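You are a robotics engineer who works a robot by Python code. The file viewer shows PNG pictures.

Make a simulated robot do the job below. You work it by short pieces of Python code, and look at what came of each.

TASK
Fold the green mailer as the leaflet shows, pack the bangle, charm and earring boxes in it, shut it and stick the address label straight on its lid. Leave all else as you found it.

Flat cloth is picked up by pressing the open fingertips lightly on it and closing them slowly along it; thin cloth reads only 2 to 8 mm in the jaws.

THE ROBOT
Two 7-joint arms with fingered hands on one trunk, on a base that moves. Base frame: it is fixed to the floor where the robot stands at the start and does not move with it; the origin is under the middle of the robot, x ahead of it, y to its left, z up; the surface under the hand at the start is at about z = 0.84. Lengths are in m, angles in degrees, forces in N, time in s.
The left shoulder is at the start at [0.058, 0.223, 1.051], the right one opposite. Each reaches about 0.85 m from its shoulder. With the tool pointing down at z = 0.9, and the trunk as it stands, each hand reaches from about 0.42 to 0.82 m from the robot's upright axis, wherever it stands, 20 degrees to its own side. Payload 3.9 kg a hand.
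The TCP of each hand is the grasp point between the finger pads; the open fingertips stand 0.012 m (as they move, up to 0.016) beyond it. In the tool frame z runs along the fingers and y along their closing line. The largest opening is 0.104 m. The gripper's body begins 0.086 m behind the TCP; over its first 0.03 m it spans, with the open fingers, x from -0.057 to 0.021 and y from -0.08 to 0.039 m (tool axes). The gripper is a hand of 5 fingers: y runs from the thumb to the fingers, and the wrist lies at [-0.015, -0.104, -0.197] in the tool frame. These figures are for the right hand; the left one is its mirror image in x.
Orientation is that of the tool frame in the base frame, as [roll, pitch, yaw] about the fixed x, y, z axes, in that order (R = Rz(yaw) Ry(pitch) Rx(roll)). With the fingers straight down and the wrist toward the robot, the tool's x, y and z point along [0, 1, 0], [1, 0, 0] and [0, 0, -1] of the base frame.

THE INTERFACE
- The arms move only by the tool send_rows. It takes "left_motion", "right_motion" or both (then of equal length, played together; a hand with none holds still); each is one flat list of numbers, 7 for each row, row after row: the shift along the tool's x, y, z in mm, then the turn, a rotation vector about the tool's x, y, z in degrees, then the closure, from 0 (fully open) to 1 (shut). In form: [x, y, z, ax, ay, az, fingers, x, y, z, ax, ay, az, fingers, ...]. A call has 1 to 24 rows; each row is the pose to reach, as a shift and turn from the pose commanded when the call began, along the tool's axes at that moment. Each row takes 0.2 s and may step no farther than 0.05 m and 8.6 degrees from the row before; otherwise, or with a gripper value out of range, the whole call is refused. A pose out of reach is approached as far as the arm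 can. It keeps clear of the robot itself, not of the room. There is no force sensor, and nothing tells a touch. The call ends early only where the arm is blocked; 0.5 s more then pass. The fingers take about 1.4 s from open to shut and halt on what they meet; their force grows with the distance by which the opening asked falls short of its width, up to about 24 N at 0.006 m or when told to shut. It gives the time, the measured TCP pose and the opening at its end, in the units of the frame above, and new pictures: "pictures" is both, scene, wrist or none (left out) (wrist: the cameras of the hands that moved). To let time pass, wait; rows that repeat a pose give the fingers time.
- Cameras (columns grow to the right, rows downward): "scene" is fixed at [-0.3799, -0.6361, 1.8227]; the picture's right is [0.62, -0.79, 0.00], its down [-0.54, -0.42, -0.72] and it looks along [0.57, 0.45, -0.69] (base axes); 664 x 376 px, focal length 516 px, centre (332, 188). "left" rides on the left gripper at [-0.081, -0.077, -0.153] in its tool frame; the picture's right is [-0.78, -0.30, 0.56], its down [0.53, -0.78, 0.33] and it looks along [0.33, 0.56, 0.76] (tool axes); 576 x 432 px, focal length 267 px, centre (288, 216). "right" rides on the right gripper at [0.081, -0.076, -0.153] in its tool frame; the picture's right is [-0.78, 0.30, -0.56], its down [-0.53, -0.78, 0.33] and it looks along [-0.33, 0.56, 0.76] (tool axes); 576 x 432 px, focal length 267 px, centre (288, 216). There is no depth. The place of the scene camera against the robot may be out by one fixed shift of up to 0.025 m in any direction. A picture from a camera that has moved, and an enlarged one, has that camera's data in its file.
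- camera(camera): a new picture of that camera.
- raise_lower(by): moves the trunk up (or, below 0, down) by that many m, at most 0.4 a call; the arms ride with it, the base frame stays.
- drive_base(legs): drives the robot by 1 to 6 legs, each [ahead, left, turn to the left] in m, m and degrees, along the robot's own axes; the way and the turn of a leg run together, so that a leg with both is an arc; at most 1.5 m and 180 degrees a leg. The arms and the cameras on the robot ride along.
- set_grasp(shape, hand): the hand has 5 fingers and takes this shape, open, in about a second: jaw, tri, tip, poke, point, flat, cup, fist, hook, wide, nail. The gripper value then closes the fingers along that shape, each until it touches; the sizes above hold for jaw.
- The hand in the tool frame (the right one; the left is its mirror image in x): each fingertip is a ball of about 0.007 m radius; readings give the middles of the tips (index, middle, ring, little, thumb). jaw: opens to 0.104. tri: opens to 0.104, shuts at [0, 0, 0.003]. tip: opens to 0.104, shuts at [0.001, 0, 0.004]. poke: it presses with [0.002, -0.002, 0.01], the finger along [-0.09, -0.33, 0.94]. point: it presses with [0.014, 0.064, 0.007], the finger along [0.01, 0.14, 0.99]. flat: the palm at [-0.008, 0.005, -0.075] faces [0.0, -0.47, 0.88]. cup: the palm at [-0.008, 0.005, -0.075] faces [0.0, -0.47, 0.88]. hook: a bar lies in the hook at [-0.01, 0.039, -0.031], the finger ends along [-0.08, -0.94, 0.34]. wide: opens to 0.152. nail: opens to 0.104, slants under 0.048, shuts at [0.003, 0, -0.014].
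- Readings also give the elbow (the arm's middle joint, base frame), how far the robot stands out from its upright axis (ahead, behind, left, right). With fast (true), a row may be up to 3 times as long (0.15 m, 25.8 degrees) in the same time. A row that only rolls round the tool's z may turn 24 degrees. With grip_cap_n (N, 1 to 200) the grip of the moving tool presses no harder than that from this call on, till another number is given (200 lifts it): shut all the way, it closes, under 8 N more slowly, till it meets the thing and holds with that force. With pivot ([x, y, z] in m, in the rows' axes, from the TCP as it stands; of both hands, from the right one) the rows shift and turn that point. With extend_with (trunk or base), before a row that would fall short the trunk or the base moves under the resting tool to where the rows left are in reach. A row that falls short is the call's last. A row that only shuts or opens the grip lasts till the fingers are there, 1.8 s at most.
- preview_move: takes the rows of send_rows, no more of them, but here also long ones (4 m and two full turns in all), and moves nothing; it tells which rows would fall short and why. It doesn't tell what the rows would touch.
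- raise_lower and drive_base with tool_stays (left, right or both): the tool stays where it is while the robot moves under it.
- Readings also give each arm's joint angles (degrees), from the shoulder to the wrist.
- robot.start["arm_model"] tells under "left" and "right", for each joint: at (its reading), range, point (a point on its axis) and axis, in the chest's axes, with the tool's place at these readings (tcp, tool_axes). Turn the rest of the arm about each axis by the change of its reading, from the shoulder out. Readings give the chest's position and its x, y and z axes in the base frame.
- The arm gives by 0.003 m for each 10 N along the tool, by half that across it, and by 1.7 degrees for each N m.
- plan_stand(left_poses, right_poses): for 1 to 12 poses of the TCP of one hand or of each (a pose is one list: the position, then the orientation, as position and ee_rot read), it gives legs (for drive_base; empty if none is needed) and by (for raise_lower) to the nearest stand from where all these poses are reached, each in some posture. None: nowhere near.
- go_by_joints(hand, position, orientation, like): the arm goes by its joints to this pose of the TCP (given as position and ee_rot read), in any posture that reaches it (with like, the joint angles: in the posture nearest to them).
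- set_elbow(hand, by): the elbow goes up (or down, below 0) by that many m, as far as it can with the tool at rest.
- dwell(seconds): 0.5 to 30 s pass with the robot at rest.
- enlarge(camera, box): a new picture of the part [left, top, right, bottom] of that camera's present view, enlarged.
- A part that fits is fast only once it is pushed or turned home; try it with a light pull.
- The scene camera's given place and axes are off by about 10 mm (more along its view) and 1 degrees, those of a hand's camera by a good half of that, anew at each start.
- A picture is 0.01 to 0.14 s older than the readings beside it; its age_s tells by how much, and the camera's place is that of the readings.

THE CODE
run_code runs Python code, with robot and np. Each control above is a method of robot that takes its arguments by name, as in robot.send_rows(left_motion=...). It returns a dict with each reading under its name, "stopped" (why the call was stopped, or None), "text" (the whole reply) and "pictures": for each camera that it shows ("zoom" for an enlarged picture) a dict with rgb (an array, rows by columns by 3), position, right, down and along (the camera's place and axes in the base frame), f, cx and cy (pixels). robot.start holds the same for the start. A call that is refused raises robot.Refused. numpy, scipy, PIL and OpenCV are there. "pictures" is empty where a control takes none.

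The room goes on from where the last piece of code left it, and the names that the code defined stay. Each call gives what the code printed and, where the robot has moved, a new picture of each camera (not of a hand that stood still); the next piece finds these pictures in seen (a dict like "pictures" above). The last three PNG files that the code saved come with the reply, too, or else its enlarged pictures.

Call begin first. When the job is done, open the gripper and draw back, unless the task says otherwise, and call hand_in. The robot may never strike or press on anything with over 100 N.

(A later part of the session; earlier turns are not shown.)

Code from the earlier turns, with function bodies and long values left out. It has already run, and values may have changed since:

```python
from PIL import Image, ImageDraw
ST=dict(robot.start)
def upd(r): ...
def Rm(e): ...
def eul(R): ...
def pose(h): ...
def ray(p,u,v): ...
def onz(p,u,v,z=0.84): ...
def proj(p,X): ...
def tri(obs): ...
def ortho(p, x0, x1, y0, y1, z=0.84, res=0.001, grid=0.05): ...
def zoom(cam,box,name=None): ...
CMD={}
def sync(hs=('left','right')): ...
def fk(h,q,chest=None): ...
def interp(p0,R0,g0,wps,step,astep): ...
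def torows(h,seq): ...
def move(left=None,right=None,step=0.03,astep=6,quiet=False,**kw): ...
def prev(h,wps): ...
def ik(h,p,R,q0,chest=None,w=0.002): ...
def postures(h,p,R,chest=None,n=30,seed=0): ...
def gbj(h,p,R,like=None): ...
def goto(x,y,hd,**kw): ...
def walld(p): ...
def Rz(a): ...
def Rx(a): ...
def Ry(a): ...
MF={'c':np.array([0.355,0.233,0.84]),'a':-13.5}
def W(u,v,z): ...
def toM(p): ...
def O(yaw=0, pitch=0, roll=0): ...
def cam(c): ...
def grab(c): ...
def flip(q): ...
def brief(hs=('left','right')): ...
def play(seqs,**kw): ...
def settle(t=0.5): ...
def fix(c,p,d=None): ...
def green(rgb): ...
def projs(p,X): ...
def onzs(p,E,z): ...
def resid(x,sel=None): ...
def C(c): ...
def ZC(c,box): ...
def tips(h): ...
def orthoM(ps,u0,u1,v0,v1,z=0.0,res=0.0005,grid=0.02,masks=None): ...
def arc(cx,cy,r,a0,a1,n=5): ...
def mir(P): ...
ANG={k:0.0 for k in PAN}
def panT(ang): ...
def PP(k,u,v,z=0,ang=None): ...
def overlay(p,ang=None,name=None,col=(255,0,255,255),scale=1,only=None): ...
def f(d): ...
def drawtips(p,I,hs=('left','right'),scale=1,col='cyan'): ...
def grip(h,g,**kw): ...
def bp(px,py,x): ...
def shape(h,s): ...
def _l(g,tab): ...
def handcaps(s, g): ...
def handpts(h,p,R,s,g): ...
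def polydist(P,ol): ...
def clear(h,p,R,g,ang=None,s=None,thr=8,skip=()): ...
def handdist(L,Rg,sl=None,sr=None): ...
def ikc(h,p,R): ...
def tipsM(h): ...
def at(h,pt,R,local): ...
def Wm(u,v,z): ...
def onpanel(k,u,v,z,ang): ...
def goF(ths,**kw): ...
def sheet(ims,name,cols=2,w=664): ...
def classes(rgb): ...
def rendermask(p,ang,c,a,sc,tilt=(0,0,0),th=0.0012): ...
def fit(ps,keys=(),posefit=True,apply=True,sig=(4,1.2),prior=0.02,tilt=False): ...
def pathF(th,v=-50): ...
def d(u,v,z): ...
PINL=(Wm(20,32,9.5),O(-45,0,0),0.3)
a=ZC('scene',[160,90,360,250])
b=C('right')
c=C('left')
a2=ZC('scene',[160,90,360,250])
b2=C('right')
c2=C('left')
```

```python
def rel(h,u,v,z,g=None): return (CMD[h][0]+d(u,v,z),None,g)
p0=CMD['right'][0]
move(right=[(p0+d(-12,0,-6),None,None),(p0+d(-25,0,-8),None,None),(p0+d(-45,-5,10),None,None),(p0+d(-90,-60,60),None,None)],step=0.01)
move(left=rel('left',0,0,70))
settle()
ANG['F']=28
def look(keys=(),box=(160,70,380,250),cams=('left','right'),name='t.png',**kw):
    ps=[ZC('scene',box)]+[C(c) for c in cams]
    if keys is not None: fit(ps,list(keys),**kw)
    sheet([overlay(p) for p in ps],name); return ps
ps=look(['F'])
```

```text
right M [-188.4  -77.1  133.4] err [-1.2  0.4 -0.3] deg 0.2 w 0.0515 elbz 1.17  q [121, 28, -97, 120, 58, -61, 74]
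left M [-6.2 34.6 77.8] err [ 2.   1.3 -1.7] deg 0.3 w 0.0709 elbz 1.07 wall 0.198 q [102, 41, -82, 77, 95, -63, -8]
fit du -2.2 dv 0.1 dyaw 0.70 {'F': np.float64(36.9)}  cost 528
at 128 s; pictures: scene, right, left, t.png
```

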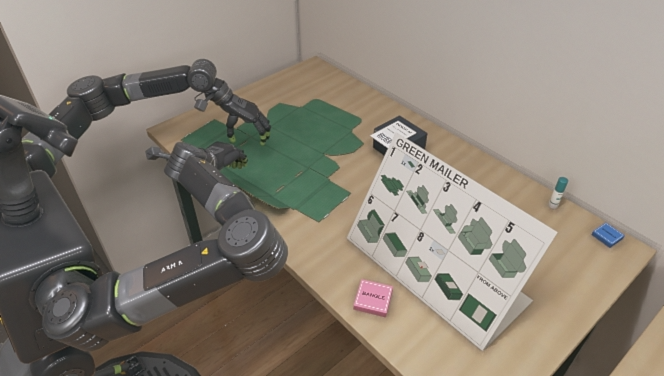

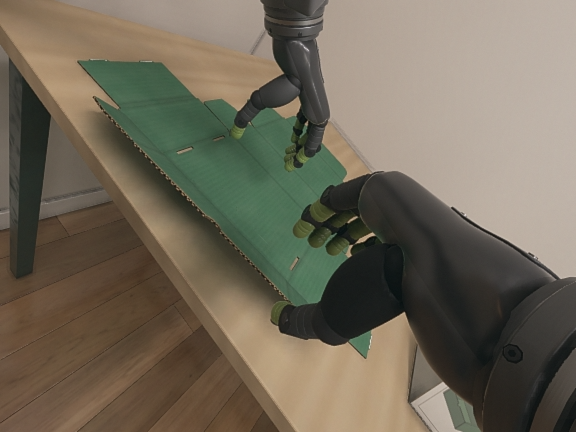

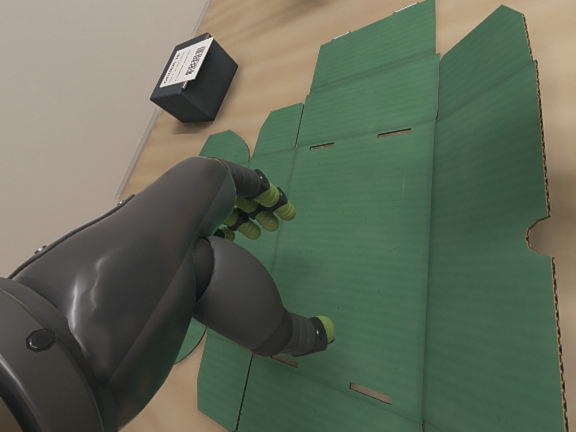

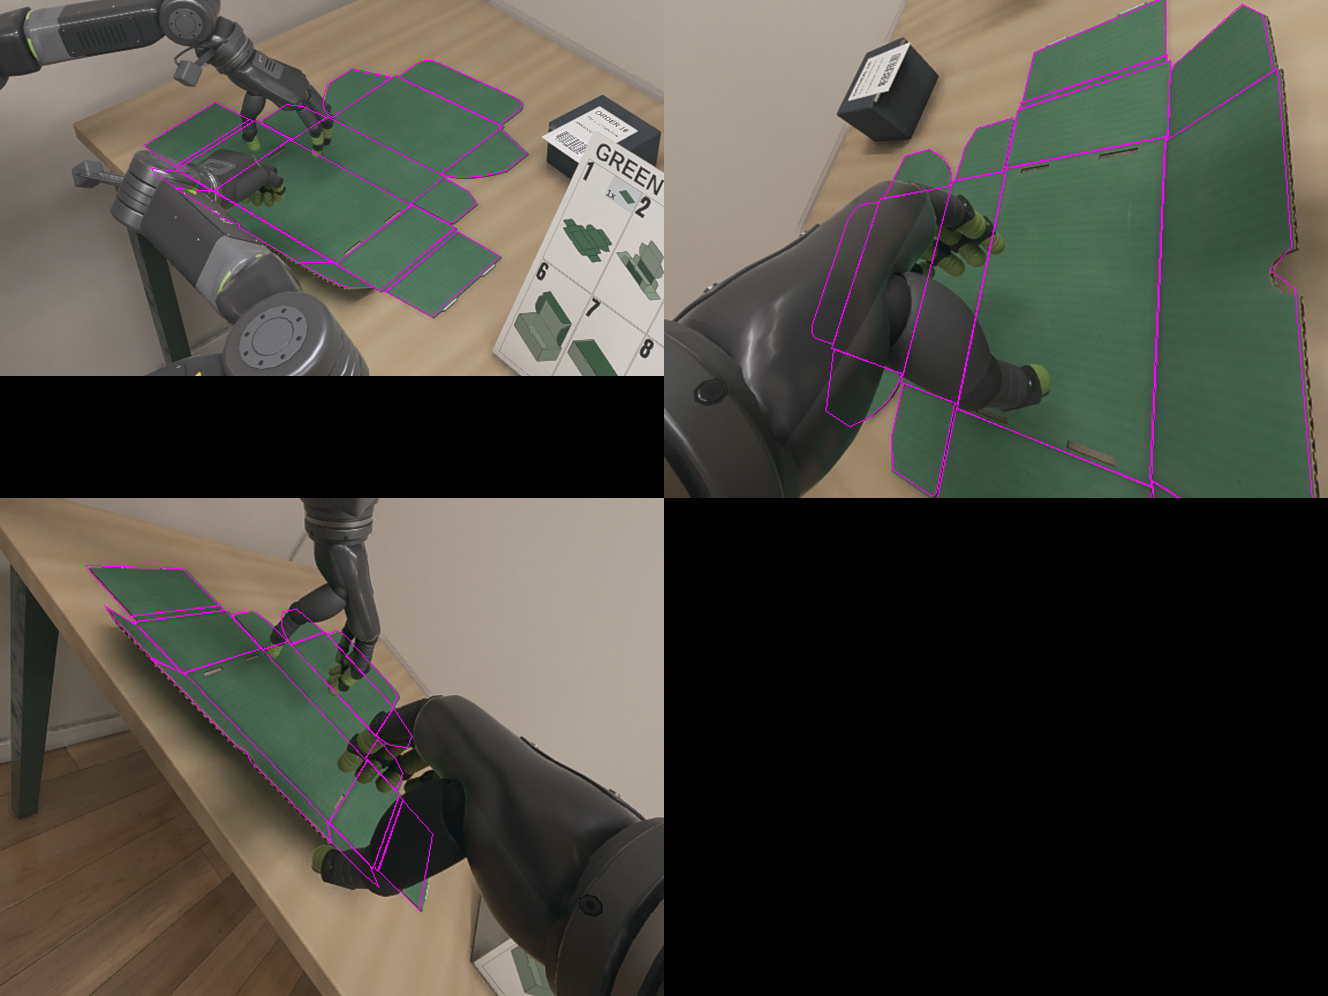

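```python
RL=O(-12,0,0); PINL=(at('left',(-60,25,5.5),RL,(0,-83,-15)),RL,0.0); print(toM(PINL[0]),ikc('left',*PINL[:2]))
def pathF(th,v=-22):
    A=dict(ANG);A['F']=th
    pt=onpanel('F',np.interp(th,[35,60,90],[-130,-135,-137]),v,-9,A)
    R=O(15,np.interp(th,[35,70,125],[22,15,15]),0)
    return at('right',pt,R,(11,106,-19)),R,A
for th in (35,50,70,90,110,125):
    p,R,A=pathF(th)
    print(th,np.round(toM(p)*1000),clear('right',p,R,0,A,s='flat',thr=5),clear('left',*PINL,A,s='wide',skip=('base','B')),handdist(PINL,(p,R,0),'wide','flat'),ikc('right',p,R))
```

```text
[ 0.0212  0.0077 -0.0095] q [94, 33, -86, 81, 56, -66, 55] err 0 elbz 1.03 wall 0.240
35 [-216.  -35.  -34.] {'F': ('f22', 1, 'out')} {} (68, 'th2', 'f22') q [95, 18, -109, 125, 14, -76, 98] err 0 elbz 1.03
50 [-214.  -36.  -15.] {'F': ('f22', 1, 'out')} {} (67, 'th2', 'f22') q [100, 18, -107, 125, 23, -74, 96] err 0 elbz 1.06
70 [-203.  -37.    6.] {'F': ('f22', 1, 'out')} {} (65, 'th1', 'f22') q [105, 18, -105, 122, 34, -71, 93] err 0 elbz 1.09
90 [-183.  -37.   14.] {'F': ('f22', 1, 'out')} {'F': ('th2', 8, 'in')} (49, 'cam', 'f31') q [106, 18, -104, 118, 36, -68, 90] err 0 elbz 1.09
110 [-162.  -37.   14.] {'F': ('f22', 1, 'out')} {'F': ('th2', 5, 'in')} (36, 'th0', 'f22') q [106, 17, -104, 114, 37, -65, 88] err 0 elbz 1.09
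125 [-147.  -37.    9.] {'F': ('f22', 1, 'out')} {'F': ('th0', -2, 'in')} (25, 'th0', 'ix2') q [105, 17, -104, 110, 37, -63, 86] err 0 elbz 1.09
at 128 s; pictures: none, as the robot has not moved
```

```python
shape('left','wide'); shape('right','flat')
RL=O(-12,0,0); PINL=(at('left',(-58,25,5.5),RL,(0,-83,-15)),RL,0.0)
move(left=(PINL[0]+d(0,0,30),RL,0)); move(left=PINL,step=0.006); settle(); print(tipsM('left'))
p,R,A=pathF(35)
move(right=[(p+d(-50,0,60),R,0),(p+d(-40,0,0),R,0)]); 
move(right=(p+d(-3,0,-2),R,0),step=0.01)
def goF(ths,**kw): return move(right=[(*pathF(t)[:2],0) for t in ths],**kw)
goF(range(35,81,5)); settle(); ANG['F']=80
ps=look(['F'],apply=False); print(tipsM('left'))
```

```text
left M [23.2  6.7 19.3] err [ 0.1 -1.1 -1.2] deg 0.2 w 0.1518 elbz 1.07 wall 0.240 q [101, 33, -92, 81, 62, -65, 55]
left M [24.5  6.9 -6.5] err [ 1.4 -0.8  3. ] deg 0.3 w 0.1518 elbz 1.06 wall 0.242 q [99, 32, -94, 80, 60, -62, 57]
[[103.8 -16.2   8.1]
 [108.4  -0.5   8.1]
 [112.8  16.   11. ]
 [110.   35.9  32.6]
 [-57.5  24.6   8.4]]
right M [-257.   -33.5  -35.2] err [-0.5  1.5 -0.9] deg 0.3 w 0.0 elbz 1.05  q [99, 16, -114, 132, 13, -82, 106]
right M [-218.9  -35.8  -34.8] err [ 0.6 -0.8  1.5] deg 0.3 w 0.0 elbz 1.06  q [100, 16, -114, 125, 15, -75, 104]
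right M [-194.5  -36.8   10.5] err [-1.3 -0.2 -0.6] deg 0.5 w 0.0 elbz 1.11  q [108, 17, -107, 120, 36, -67, 94]
fit du 4.2 dv -1.8 dyaw -0.18 {'F': np.float64(77.7)}  cost 726
[[104.9 -16.5   7.6]
 [109.2  -0.4   5.7]
 [113.8  15.8  10.4]
 [111.2  35.7  32. ]
 [-56.7  24.4   9.8]]
at 140 s; pictures: scene, right, left, t.png
```

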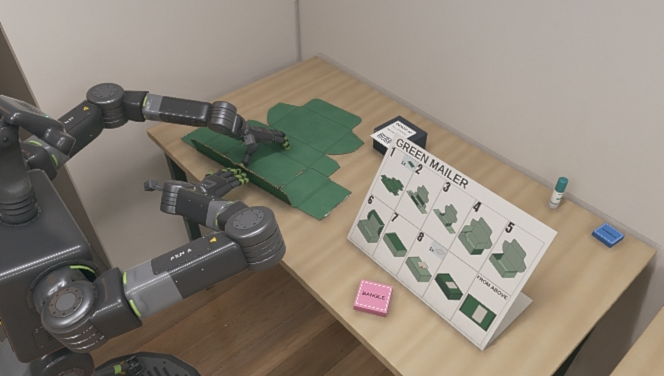

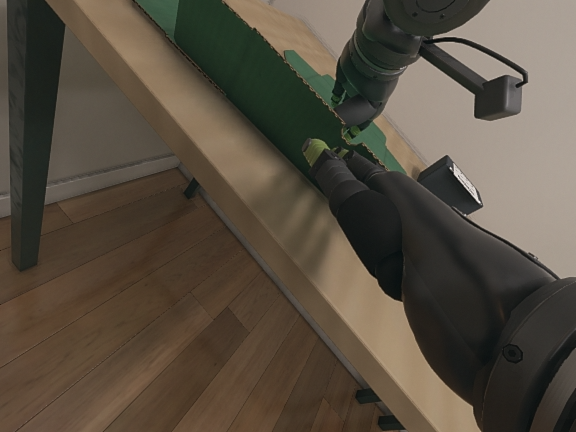

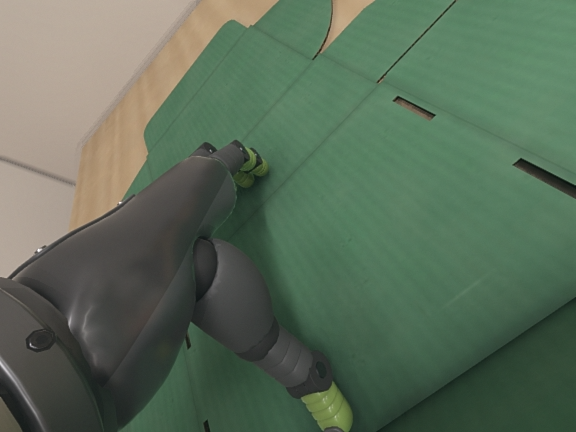

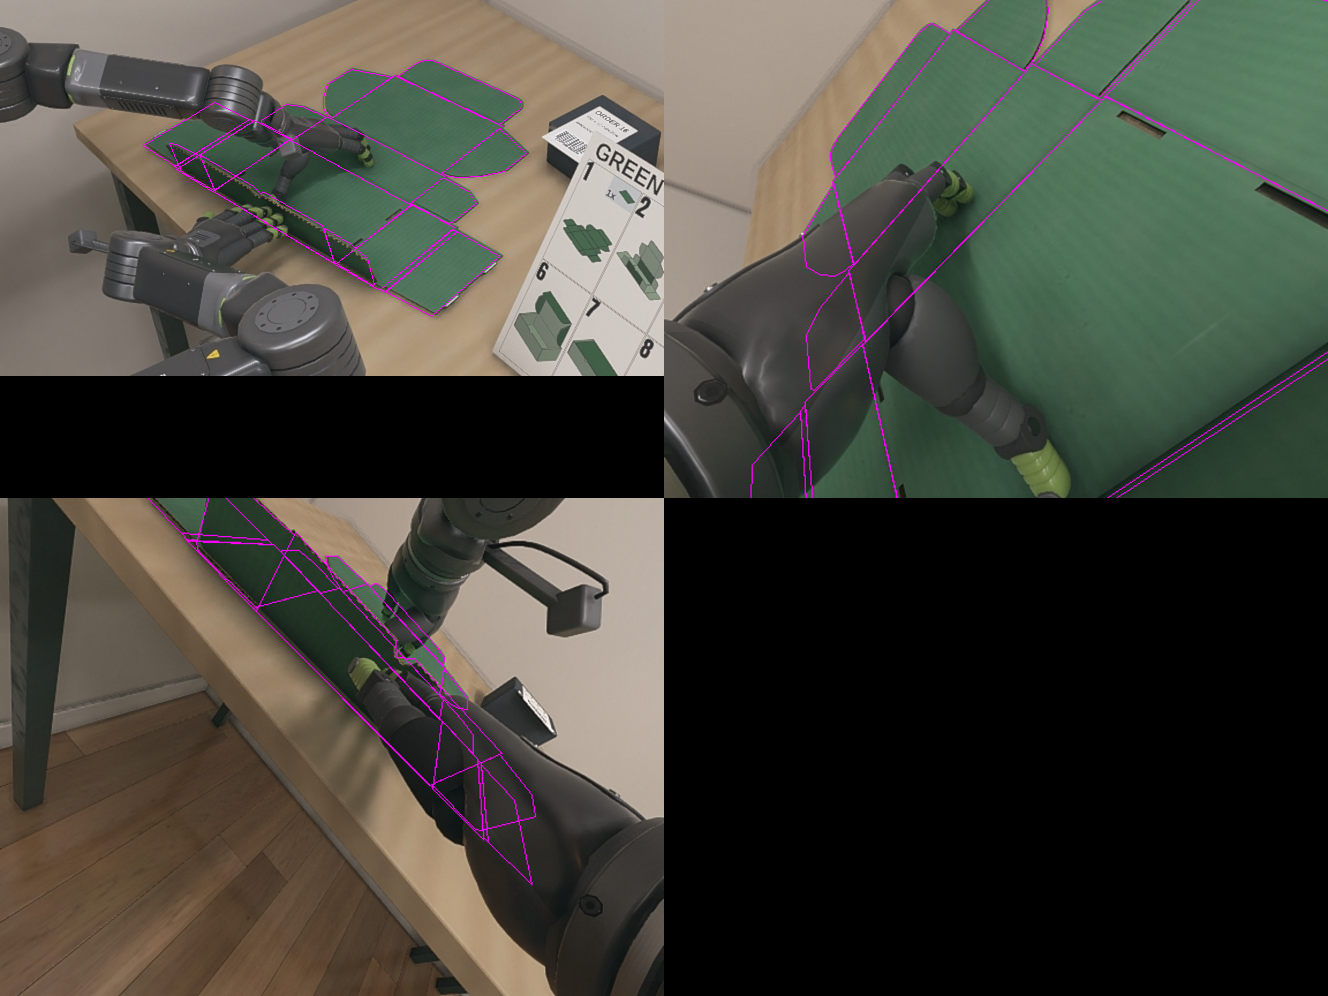

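```python
fit(ps,['F'])
goF(range(80,116,5)); settle(1.0); ANG['F']=114
ps1=look(['F'],apply=False,name='t1.png'); print(tipsM('left'))
goF(range(110,69,-5)); settle(1.0); ANG['F']=85
ps=look(['F'])
```

```text
fit du 4.2 dv -1.8 dyaw -0.18 {'F': np.float64(77.7)}  cost 726
right M [-156.9  -38.1   14.7] err [-0.1 -1.5  2.3] deg 0.5 w 0.0 elbz 1.11  q [109, 16, -107, 112, 38, -61, 90]
fit du 0.9 dv -0.2 dyaw 0.71 {'F': np.float64(105.5)}  cost 648
[[101.7 -12.9   8.8]
 [105.1   2.8   7.6]
 [110.5  19.4  11.7]
 [107.5  39.3  33.2]
 [-58.5  26.6   7.7]]
right M [-201.   -38.2    4.8] err [ 1.5 -1.6 -1.4] deg 0.1 w 0.0 elbz 1.10  q [109, 18, -108, 121, 35, -68, 95]
fit du -0.1 dv -0.6 dyaw 0.77 {'F': np.float64(76.1)}  cost 792
at 147 s; pictures: scene, right, t1.png, t.png
```

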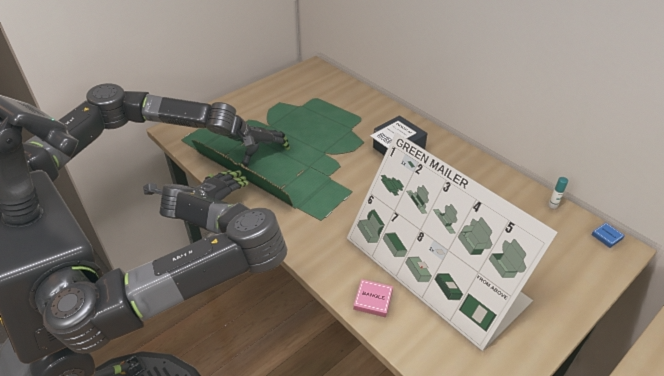

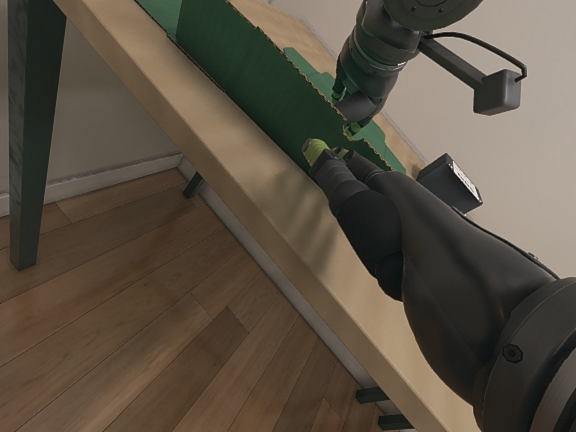

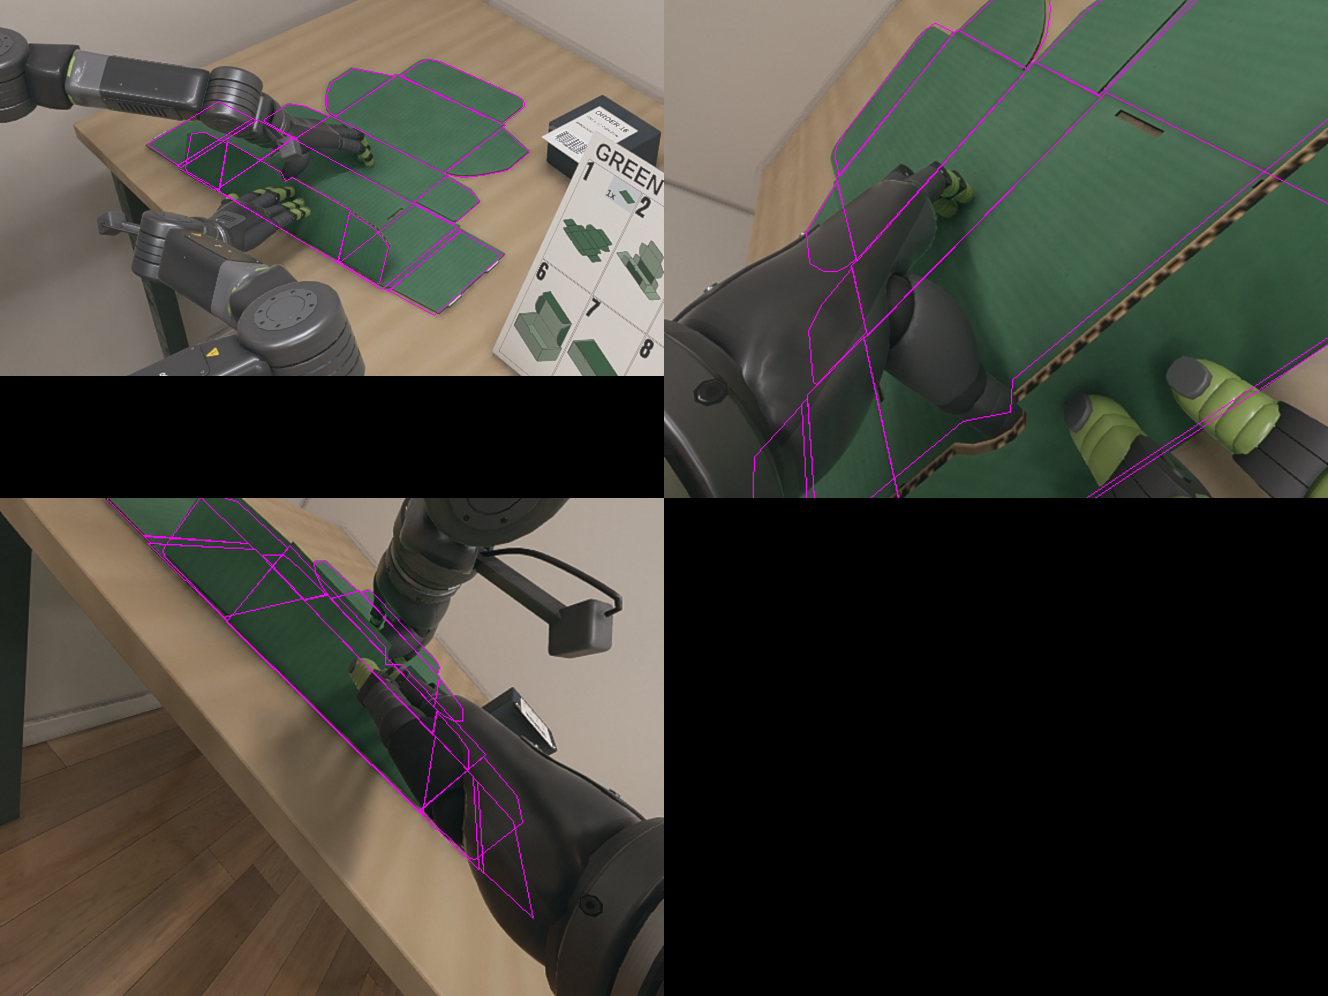

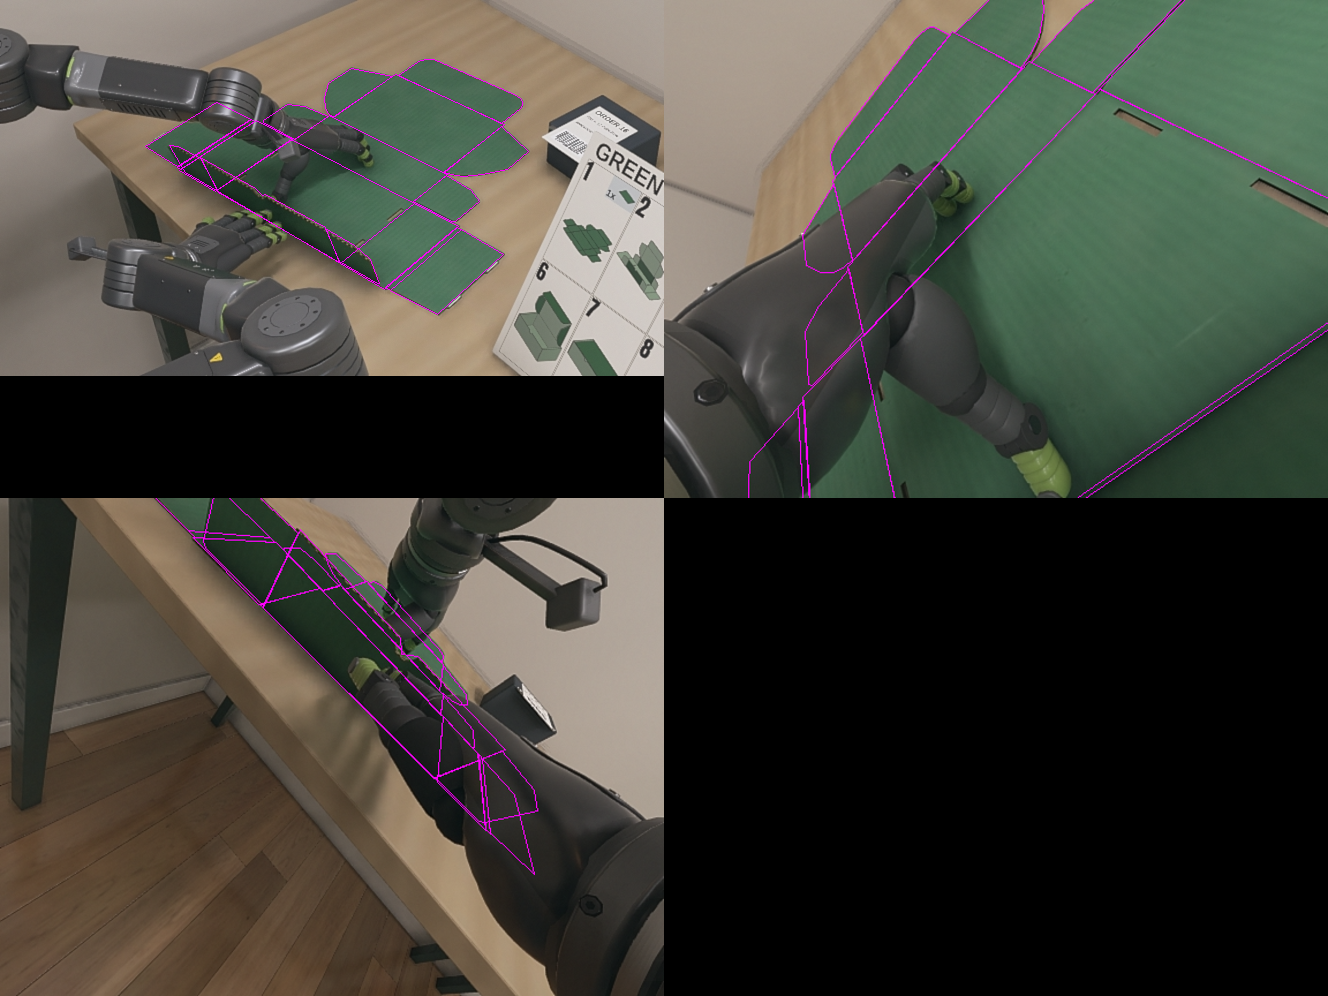

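```python
RL=O(-10,0,0); PINL=(at('left',(-48,12,5.2),RL,(0,-83,-15)),RL,0.0)
move(left=[rel('left',0,0,12),(PINL[0]+d(0,0,12),RL,0)],step=0.01,quiet=True); move(left=PINL,step=0.006)
def pathF(th,v=-28):
    A=dict(ANG);A['F']=th
    pt=onpanel('F',-139,v,-8,A)
    R=O(12,np.interp(th,[70,125],[15,10]),0)
    return at('right',pt,R,(11,106,-19)),R,A
for th in (120,128):
    p,R,A=pathF(th); print(th,clear('right',p,R,0,A,thr=5),clear('left',*PINL,A,skip=('base','B')),handdist(PINL,(p,R,0)))
goF(list(range(70,126,5))+[128]); settle(1.0); ANG['F']=126
ps1=look(['F'],apply=False,name='t1.png'); print(tipsM('left'))
goF(range(125,74,-5)); settle(1.0); ANG['F']=88
ps=look(['F'])
```

```text
left M [33.2 -2.5 -6.9] err [-0.5 -0.1  2.9] deg 0.5 w 0.1518 elbz 1.06 wall 0.265 q [99, 29, -95, 75, 60, -62, 58]
120 {'F': ('f22', 0, 'out')} {} (32, 'th0', 'f22')
128 {'F': ('f22', 0, 'out')} {'F': ('th0', 6, 'in')} (26, 'th0', 'f22')
right M [-146.8  -38.3   17. ] err [-0.5 -0.   0.4] deg 0.5 w 0.0 elbz 1.12  q [110, 15, -106, 107, 47, -61, 84]
fit du 10.3 dv 0.7 dyaw 0.74 {'F': np.float64(113.9)}  cost 487
[[114.6 -23.6   8.4]
 [116.5  -6.8   7.9]
 [122.4   8.9  11.3]
 [118.9  28.9  32.7]
 [-47.   12.4   6.1]]
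right M [-199.4  -36.2   13. ] err [-0.7  1.4  0.2] deg 0.2 w 0.0 elbz 1.11  q [110, 17, -107, 120, 37, -69, 96]
fit du 9.8 dv -1.3 dyaw 0.81 {'F': np.float64(84.1)}  cost 780
at 157 s; pictures: scene, right, left, t1.png, t.png
```

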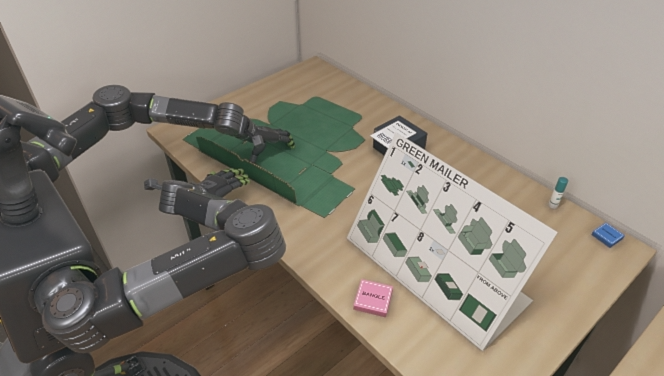

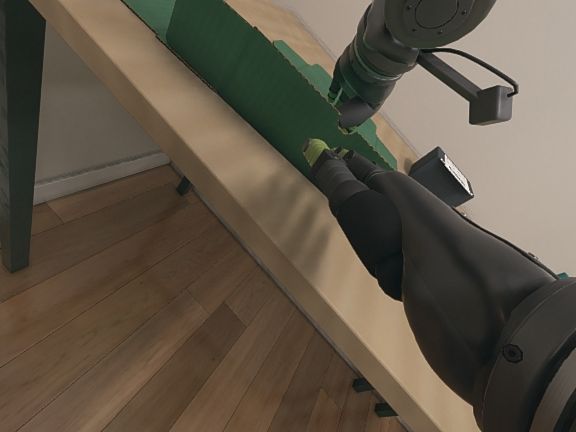

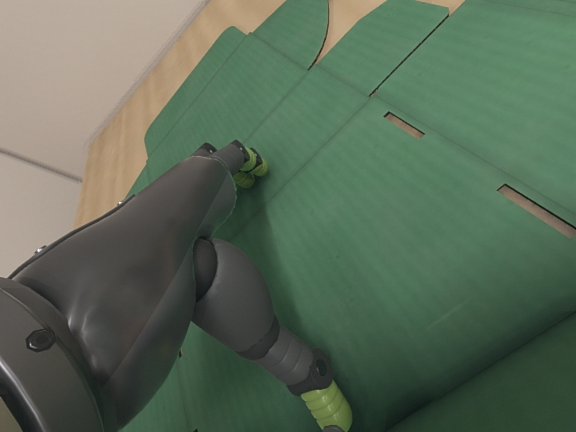

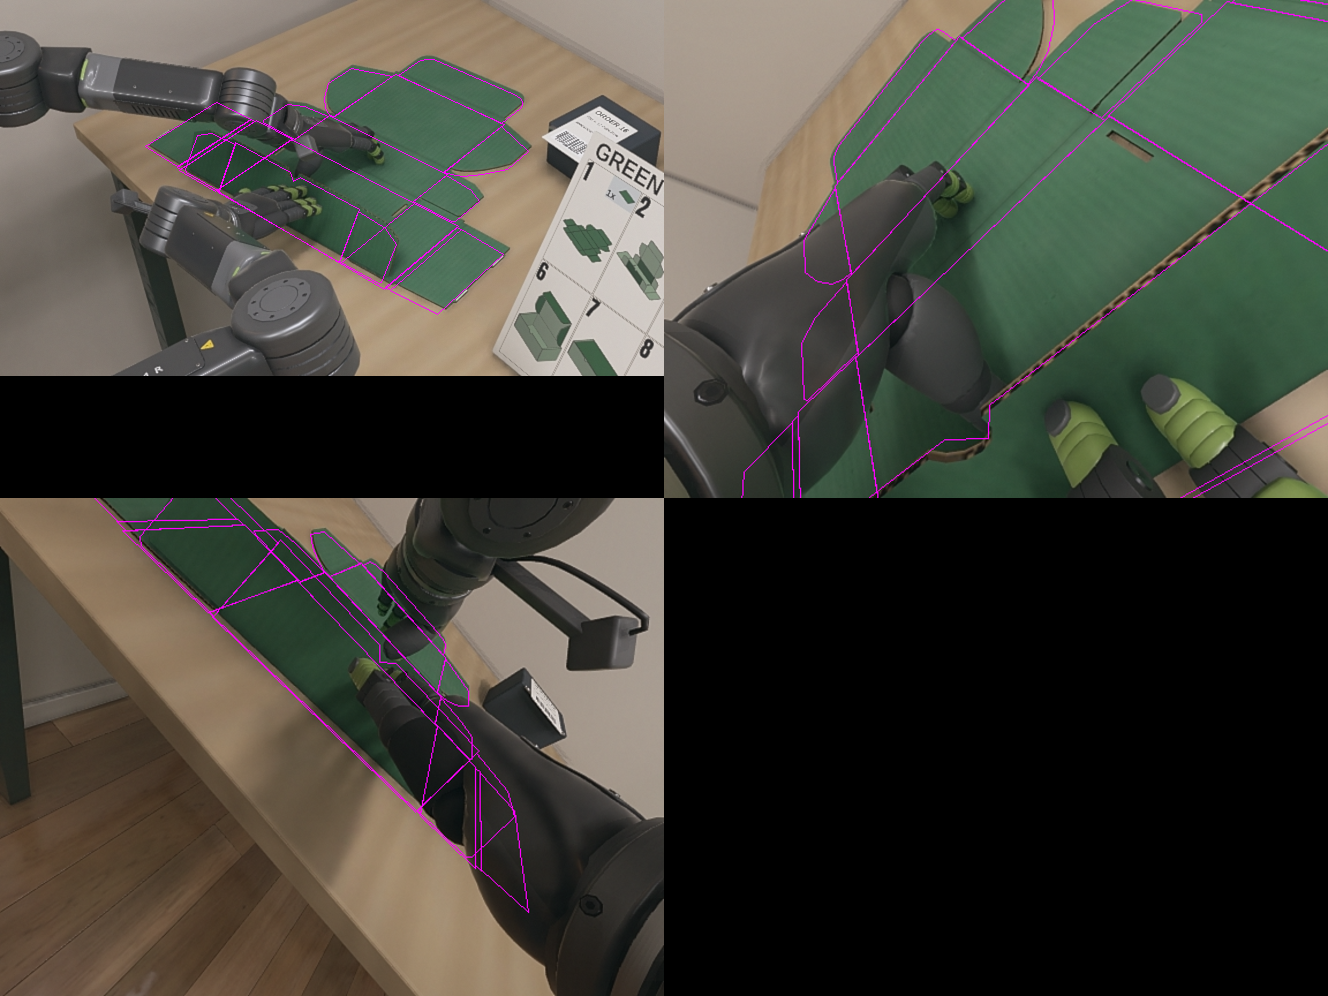

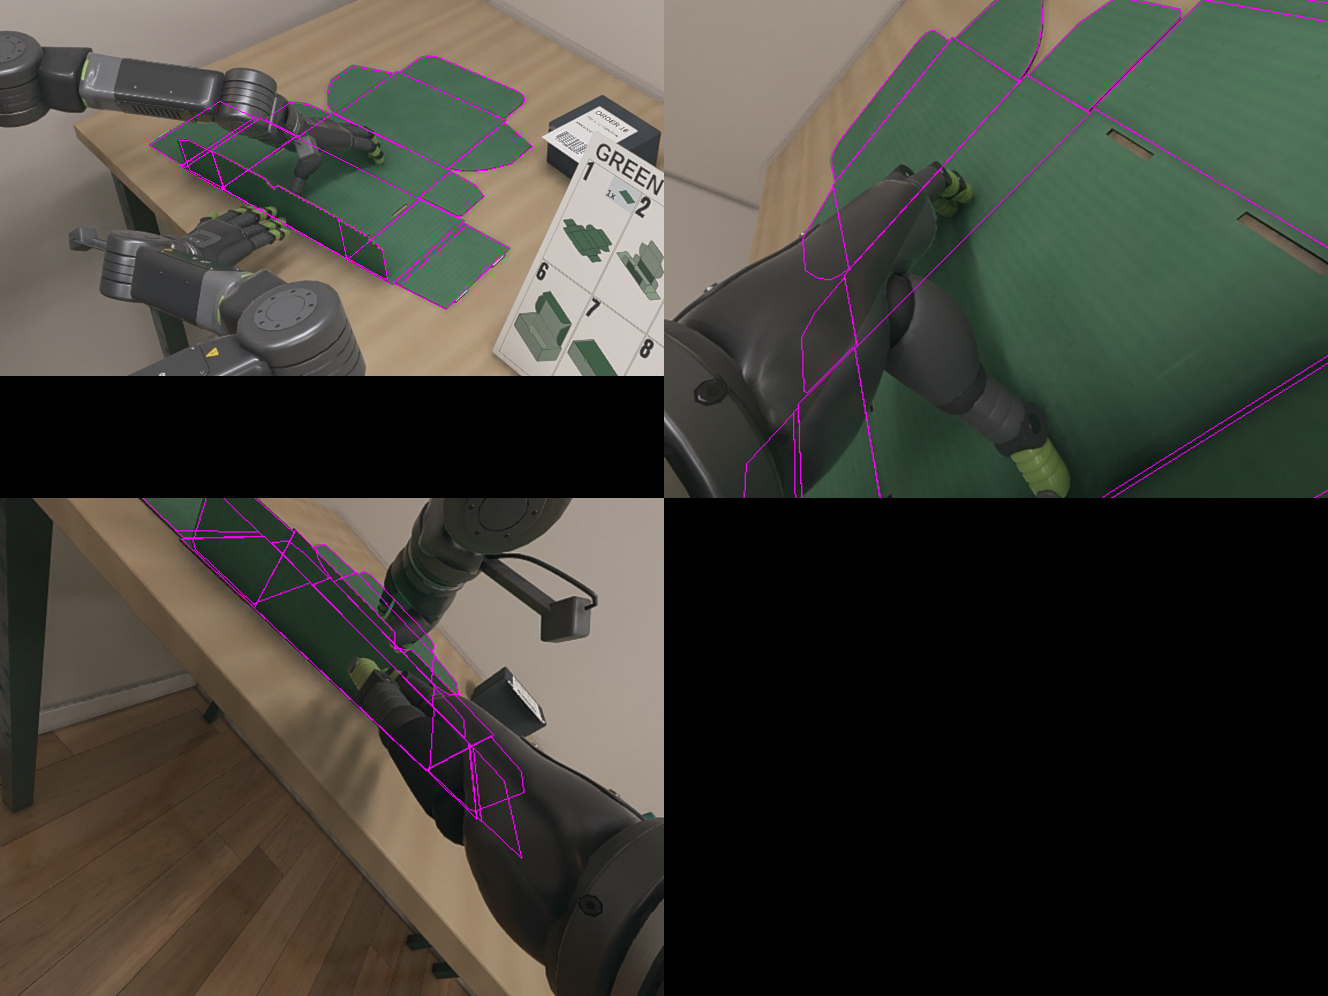

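```python
RL=O(-10,0,0); PINL=(at('left',(-52,12,2.5),RL,(0,-83,-15)),RL,0.0)
move(left=[rel('left',0,0,12),(PINL[0]+d(0,0,14),RL,0)],step=0.01,quiet=True); move(left=PINL,step=0.005); settle(); brief(['left']); print(tipsM('left'),ST['left_fingertips'])
goF(list(range(75,126,5))+[128]); settle(1.0); ANG['F']=124
ps1=look(['F'],apply=False,name='t1.png'); print(tipsM('left'),ST['right_fingertips'])
goF(range(125,74,-5)); settle(1.0); ANG['F']=88
ps=look(['F']); print(ST['right_fingertips'])
```

```text
left M [30.6 -3.5 -8.4] err [ 0.9 -1.   4.1] deg 0.6 w 0.1517 elbz 1.06 wall 0.268 q [98, 28, -94, 73, 59, -63, 58]
left M [30.8 -3.6 -8.1] err [ 1.1 -1.1  4.4] deg 0.5 w 0.1517 elbz 1.06 wall 0.268 q [98, 28, -94, 73, 59, -63, 58]
[[111.1 -23.6   6.8]
 [115.9  -6.4   6.5]
 [118.7   9.    9.8]
 [115.1  28.8  31.3]
 [-52.3   9.8   6. ]] [[-0.006, 0.0826, -0.0142], [0.0117, 0.0844, -0.0138], [0.0274, 0.0846, -0.0171], [0.0463, 0.0778, -0.0387], [-0.0011, -0.084, -0.0148]]
right M [-146.7  -38.6   18.1] err [-0.4 -0.3  1.5] deg 0.7 w 0.0 elbz 1.12  q [111, 15, -107, 105, 48, -58, 82]
fit du 1.1 dv 1.7 dyaw 0.06 {'F': np.float64(116.9)}  cost 417
[[112.3 -23.5   7.2]
 [116.3  -7.2   5.9]
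 [119.9   9.1  10.1]
 [116.1  28.9  31.7]
 [-50.8  10.7   6.6]] [[0.0119, 0.0962, -0.0232], [-0.0108, 0.11, -0.0293], [-0.0318, 0.0947, -0.0199], [-0.0549, 0.0761, -0.0365], [0.0413, 0.0569, -0.0469]]
right M [-196.   -36.5   19.9] err [2.8 1.1 7.1] deg 2.6 w 0.0 elbz 1.11  q [110, 18, -108, 119, 34, -67, 95]
fit du 1.3 dv 1.1 dyaw 0.10 {'F': np.float64(75.8)}  cost 643
[[0.0119, 0.0962, -0.0232], [-0.0102, 0.1063, -0.0198], [-0.0318, 0.0947, -0.0199], [-0.0549, 0.0761, -0.0365], [0.0413, 0.0569, -0.0469]]
at 167 s; pictures: scene, right, left, t1.png, t.png
```

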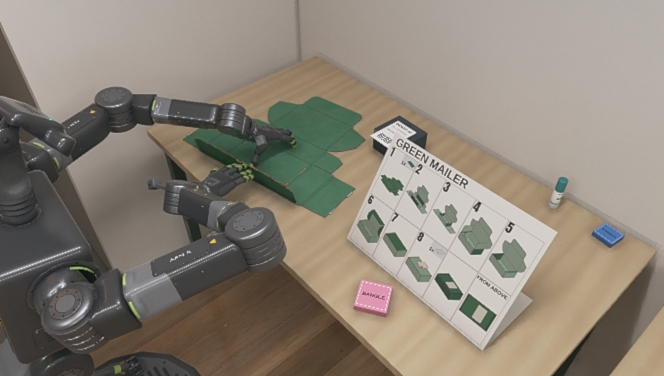

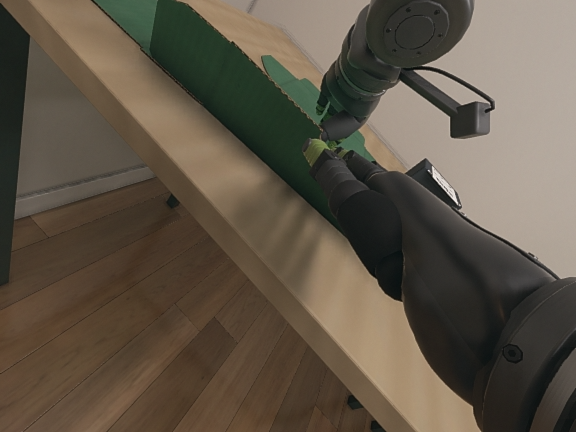

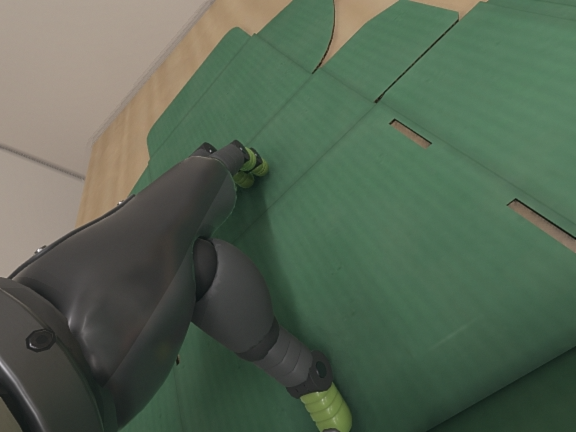

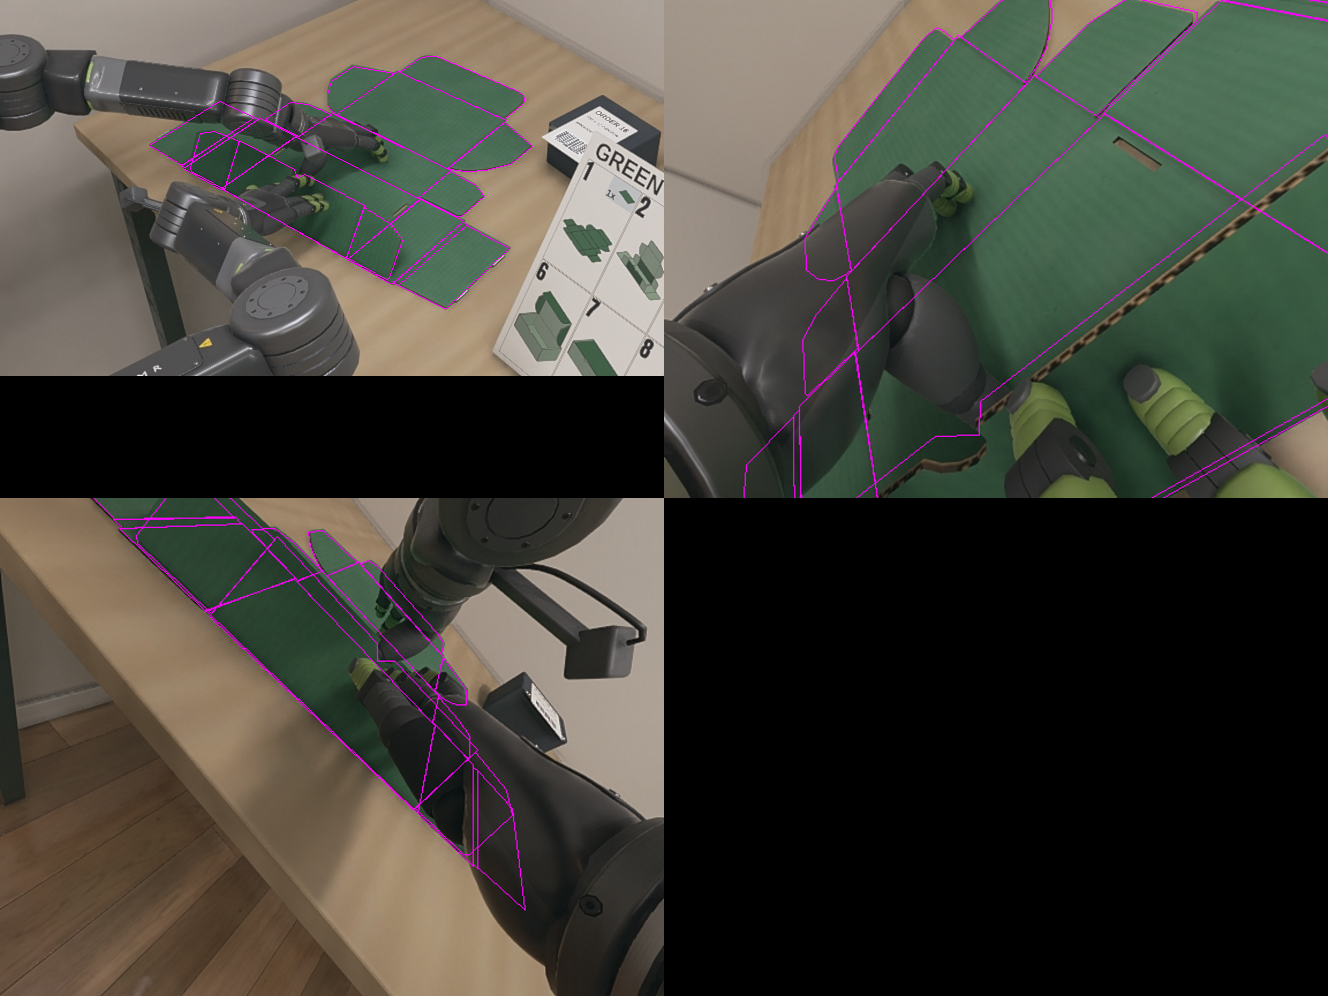

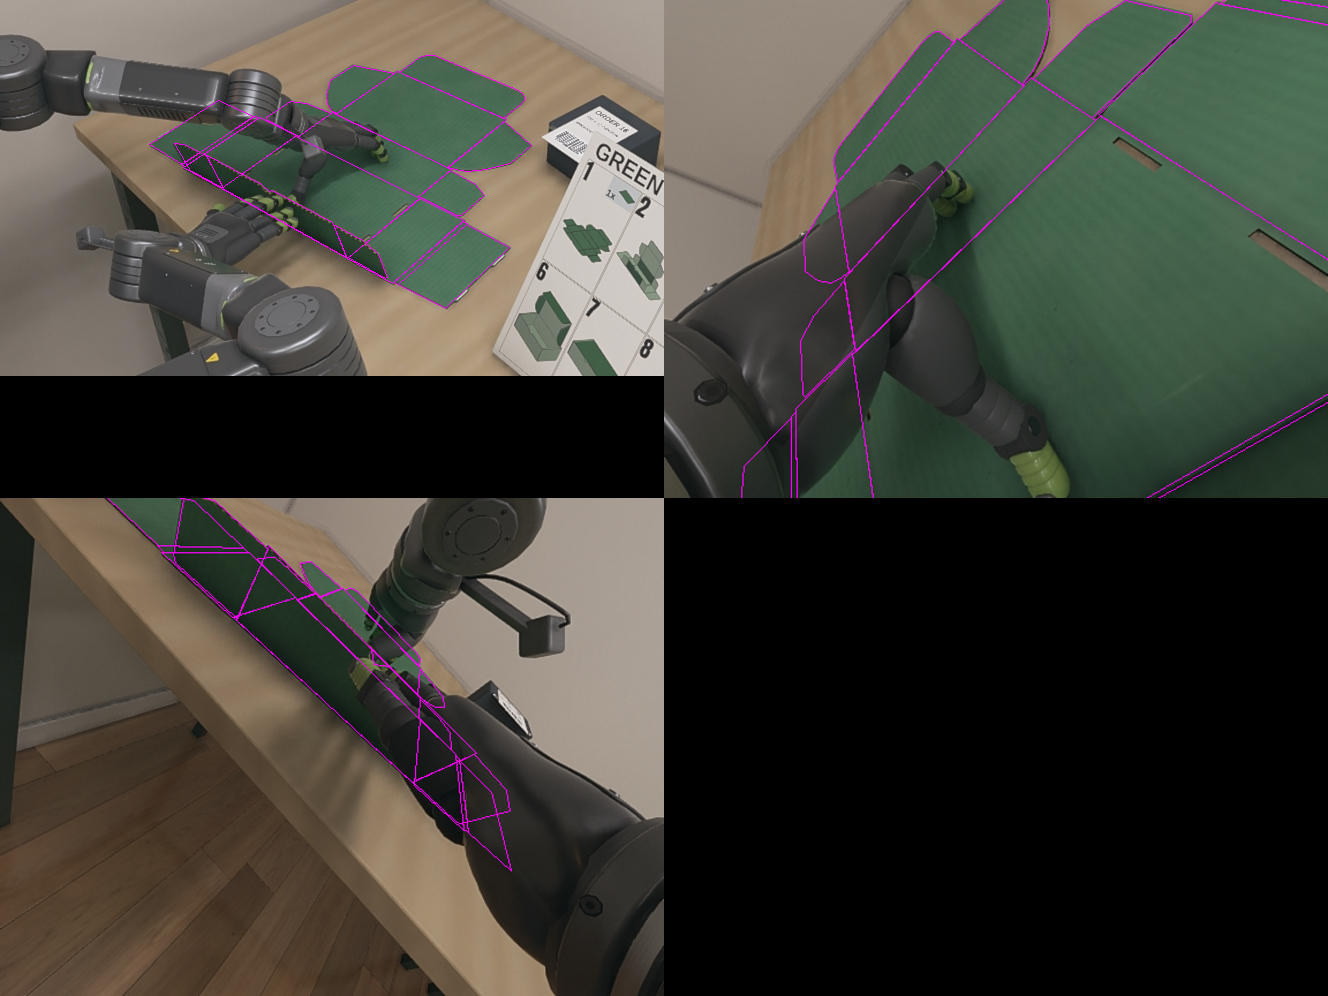

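```python
print(tipsM('right'))
z1=ZC('scene',[210,140,300,210])
move(right=[rel('right',2,0,12),rel('right',2,0,25),rel('right',-40,0,30)],step=0.006); settle(1.0); ANG['F']=88
ps=look(['F']); Image.fromarray(z1['rgb']).save('t1.png')
```

```text
[[-117.5   -9.1   71.4]
 [-102.5  -28.6   71.3]
 [-109.   -52.    68. ]
 [-126.5  -79.2   78.3]
 [-167.1   10.6   82.1]]
right M [-239.7  -37.9   41.8] err [ 0.5  0.4 -1. ] deg 0.2 w 0.0 elbz 1.14  q [114, 19, -105, 127, 41, -72, 97]
fit du -0.4 dv -0.6 dyaw -0.10 {'F': np.float64(82.3)}  cost 606
at 172 s; pictures: scene, right, t.png, t1.png
```

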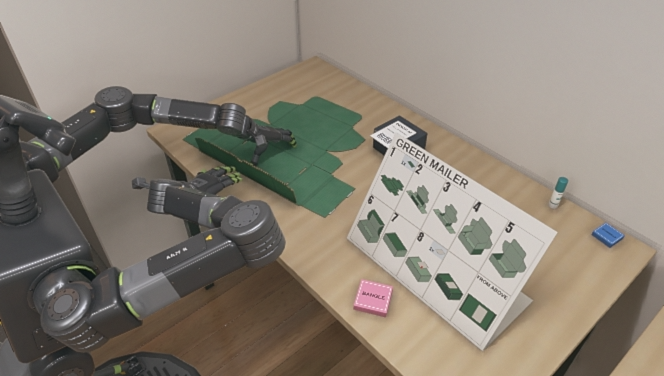

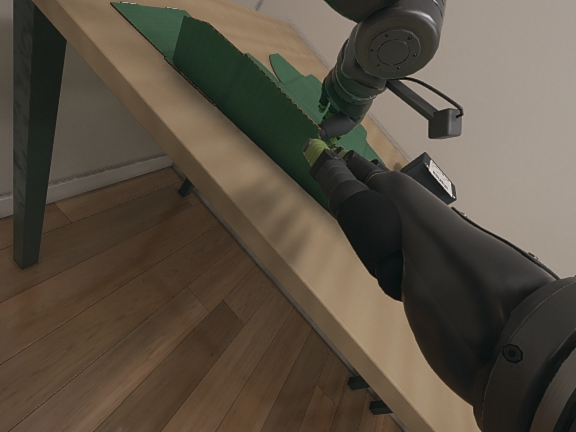

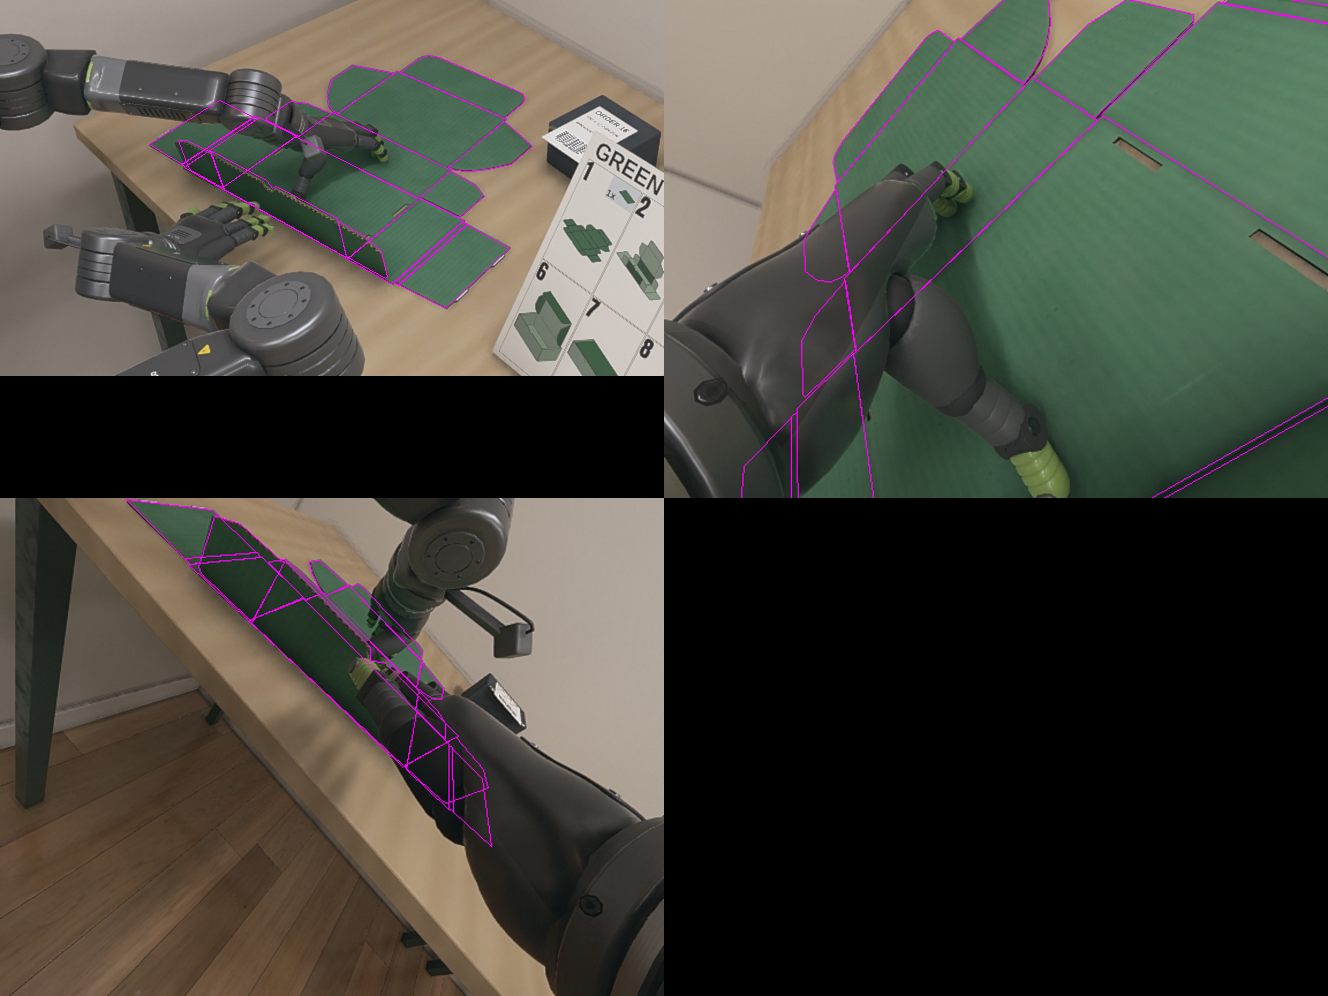

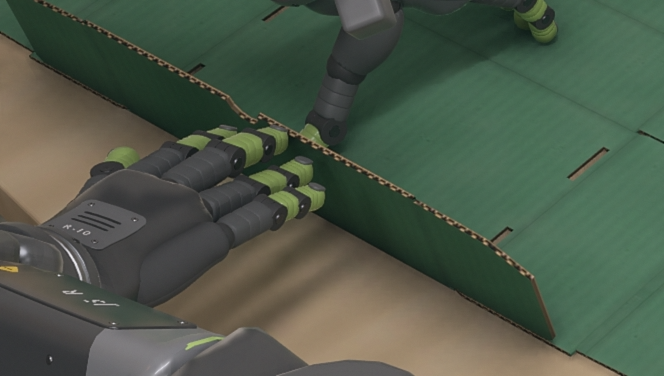

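```python
def pathF(th,v=-45):
    A=dict(ANG);A['F']=th
    pt=onpanel('F',-133,v,-8.5,A)
    R=O(18,np.interp(th,[80,120],[5,-12]),0)
    return at('right',pt,R,(11,106,-19)),R,A
for th in (78,100,110,120,128):
    p,R,A=pathF(th); print(th,clear('right',p,R,0,A,thr=5),clear('left',*PINL,A,skip=('base','B')),handdist(PINL,(p,R,0)))
```

```text
78 {'F': ('f22', 1, 'out')} {} (58, 'cam', 'f31')
100 {'F': ('f22', 0, 'out')} {} (35, 'cam', 'f30')
110 {'F': ('f22', 1, 'out')} {} (25, 'cam', 'f30')
120 {'F': ('f22', 0, 'out')} {} (15, 'cam', 'palm')
128 {'F': ('f22', 0, 'out')} {'F': ('th0', 3, 'in')} (9, 'cam', 'palm')
at 172 s; pictures: none, as the robot has not moved
```

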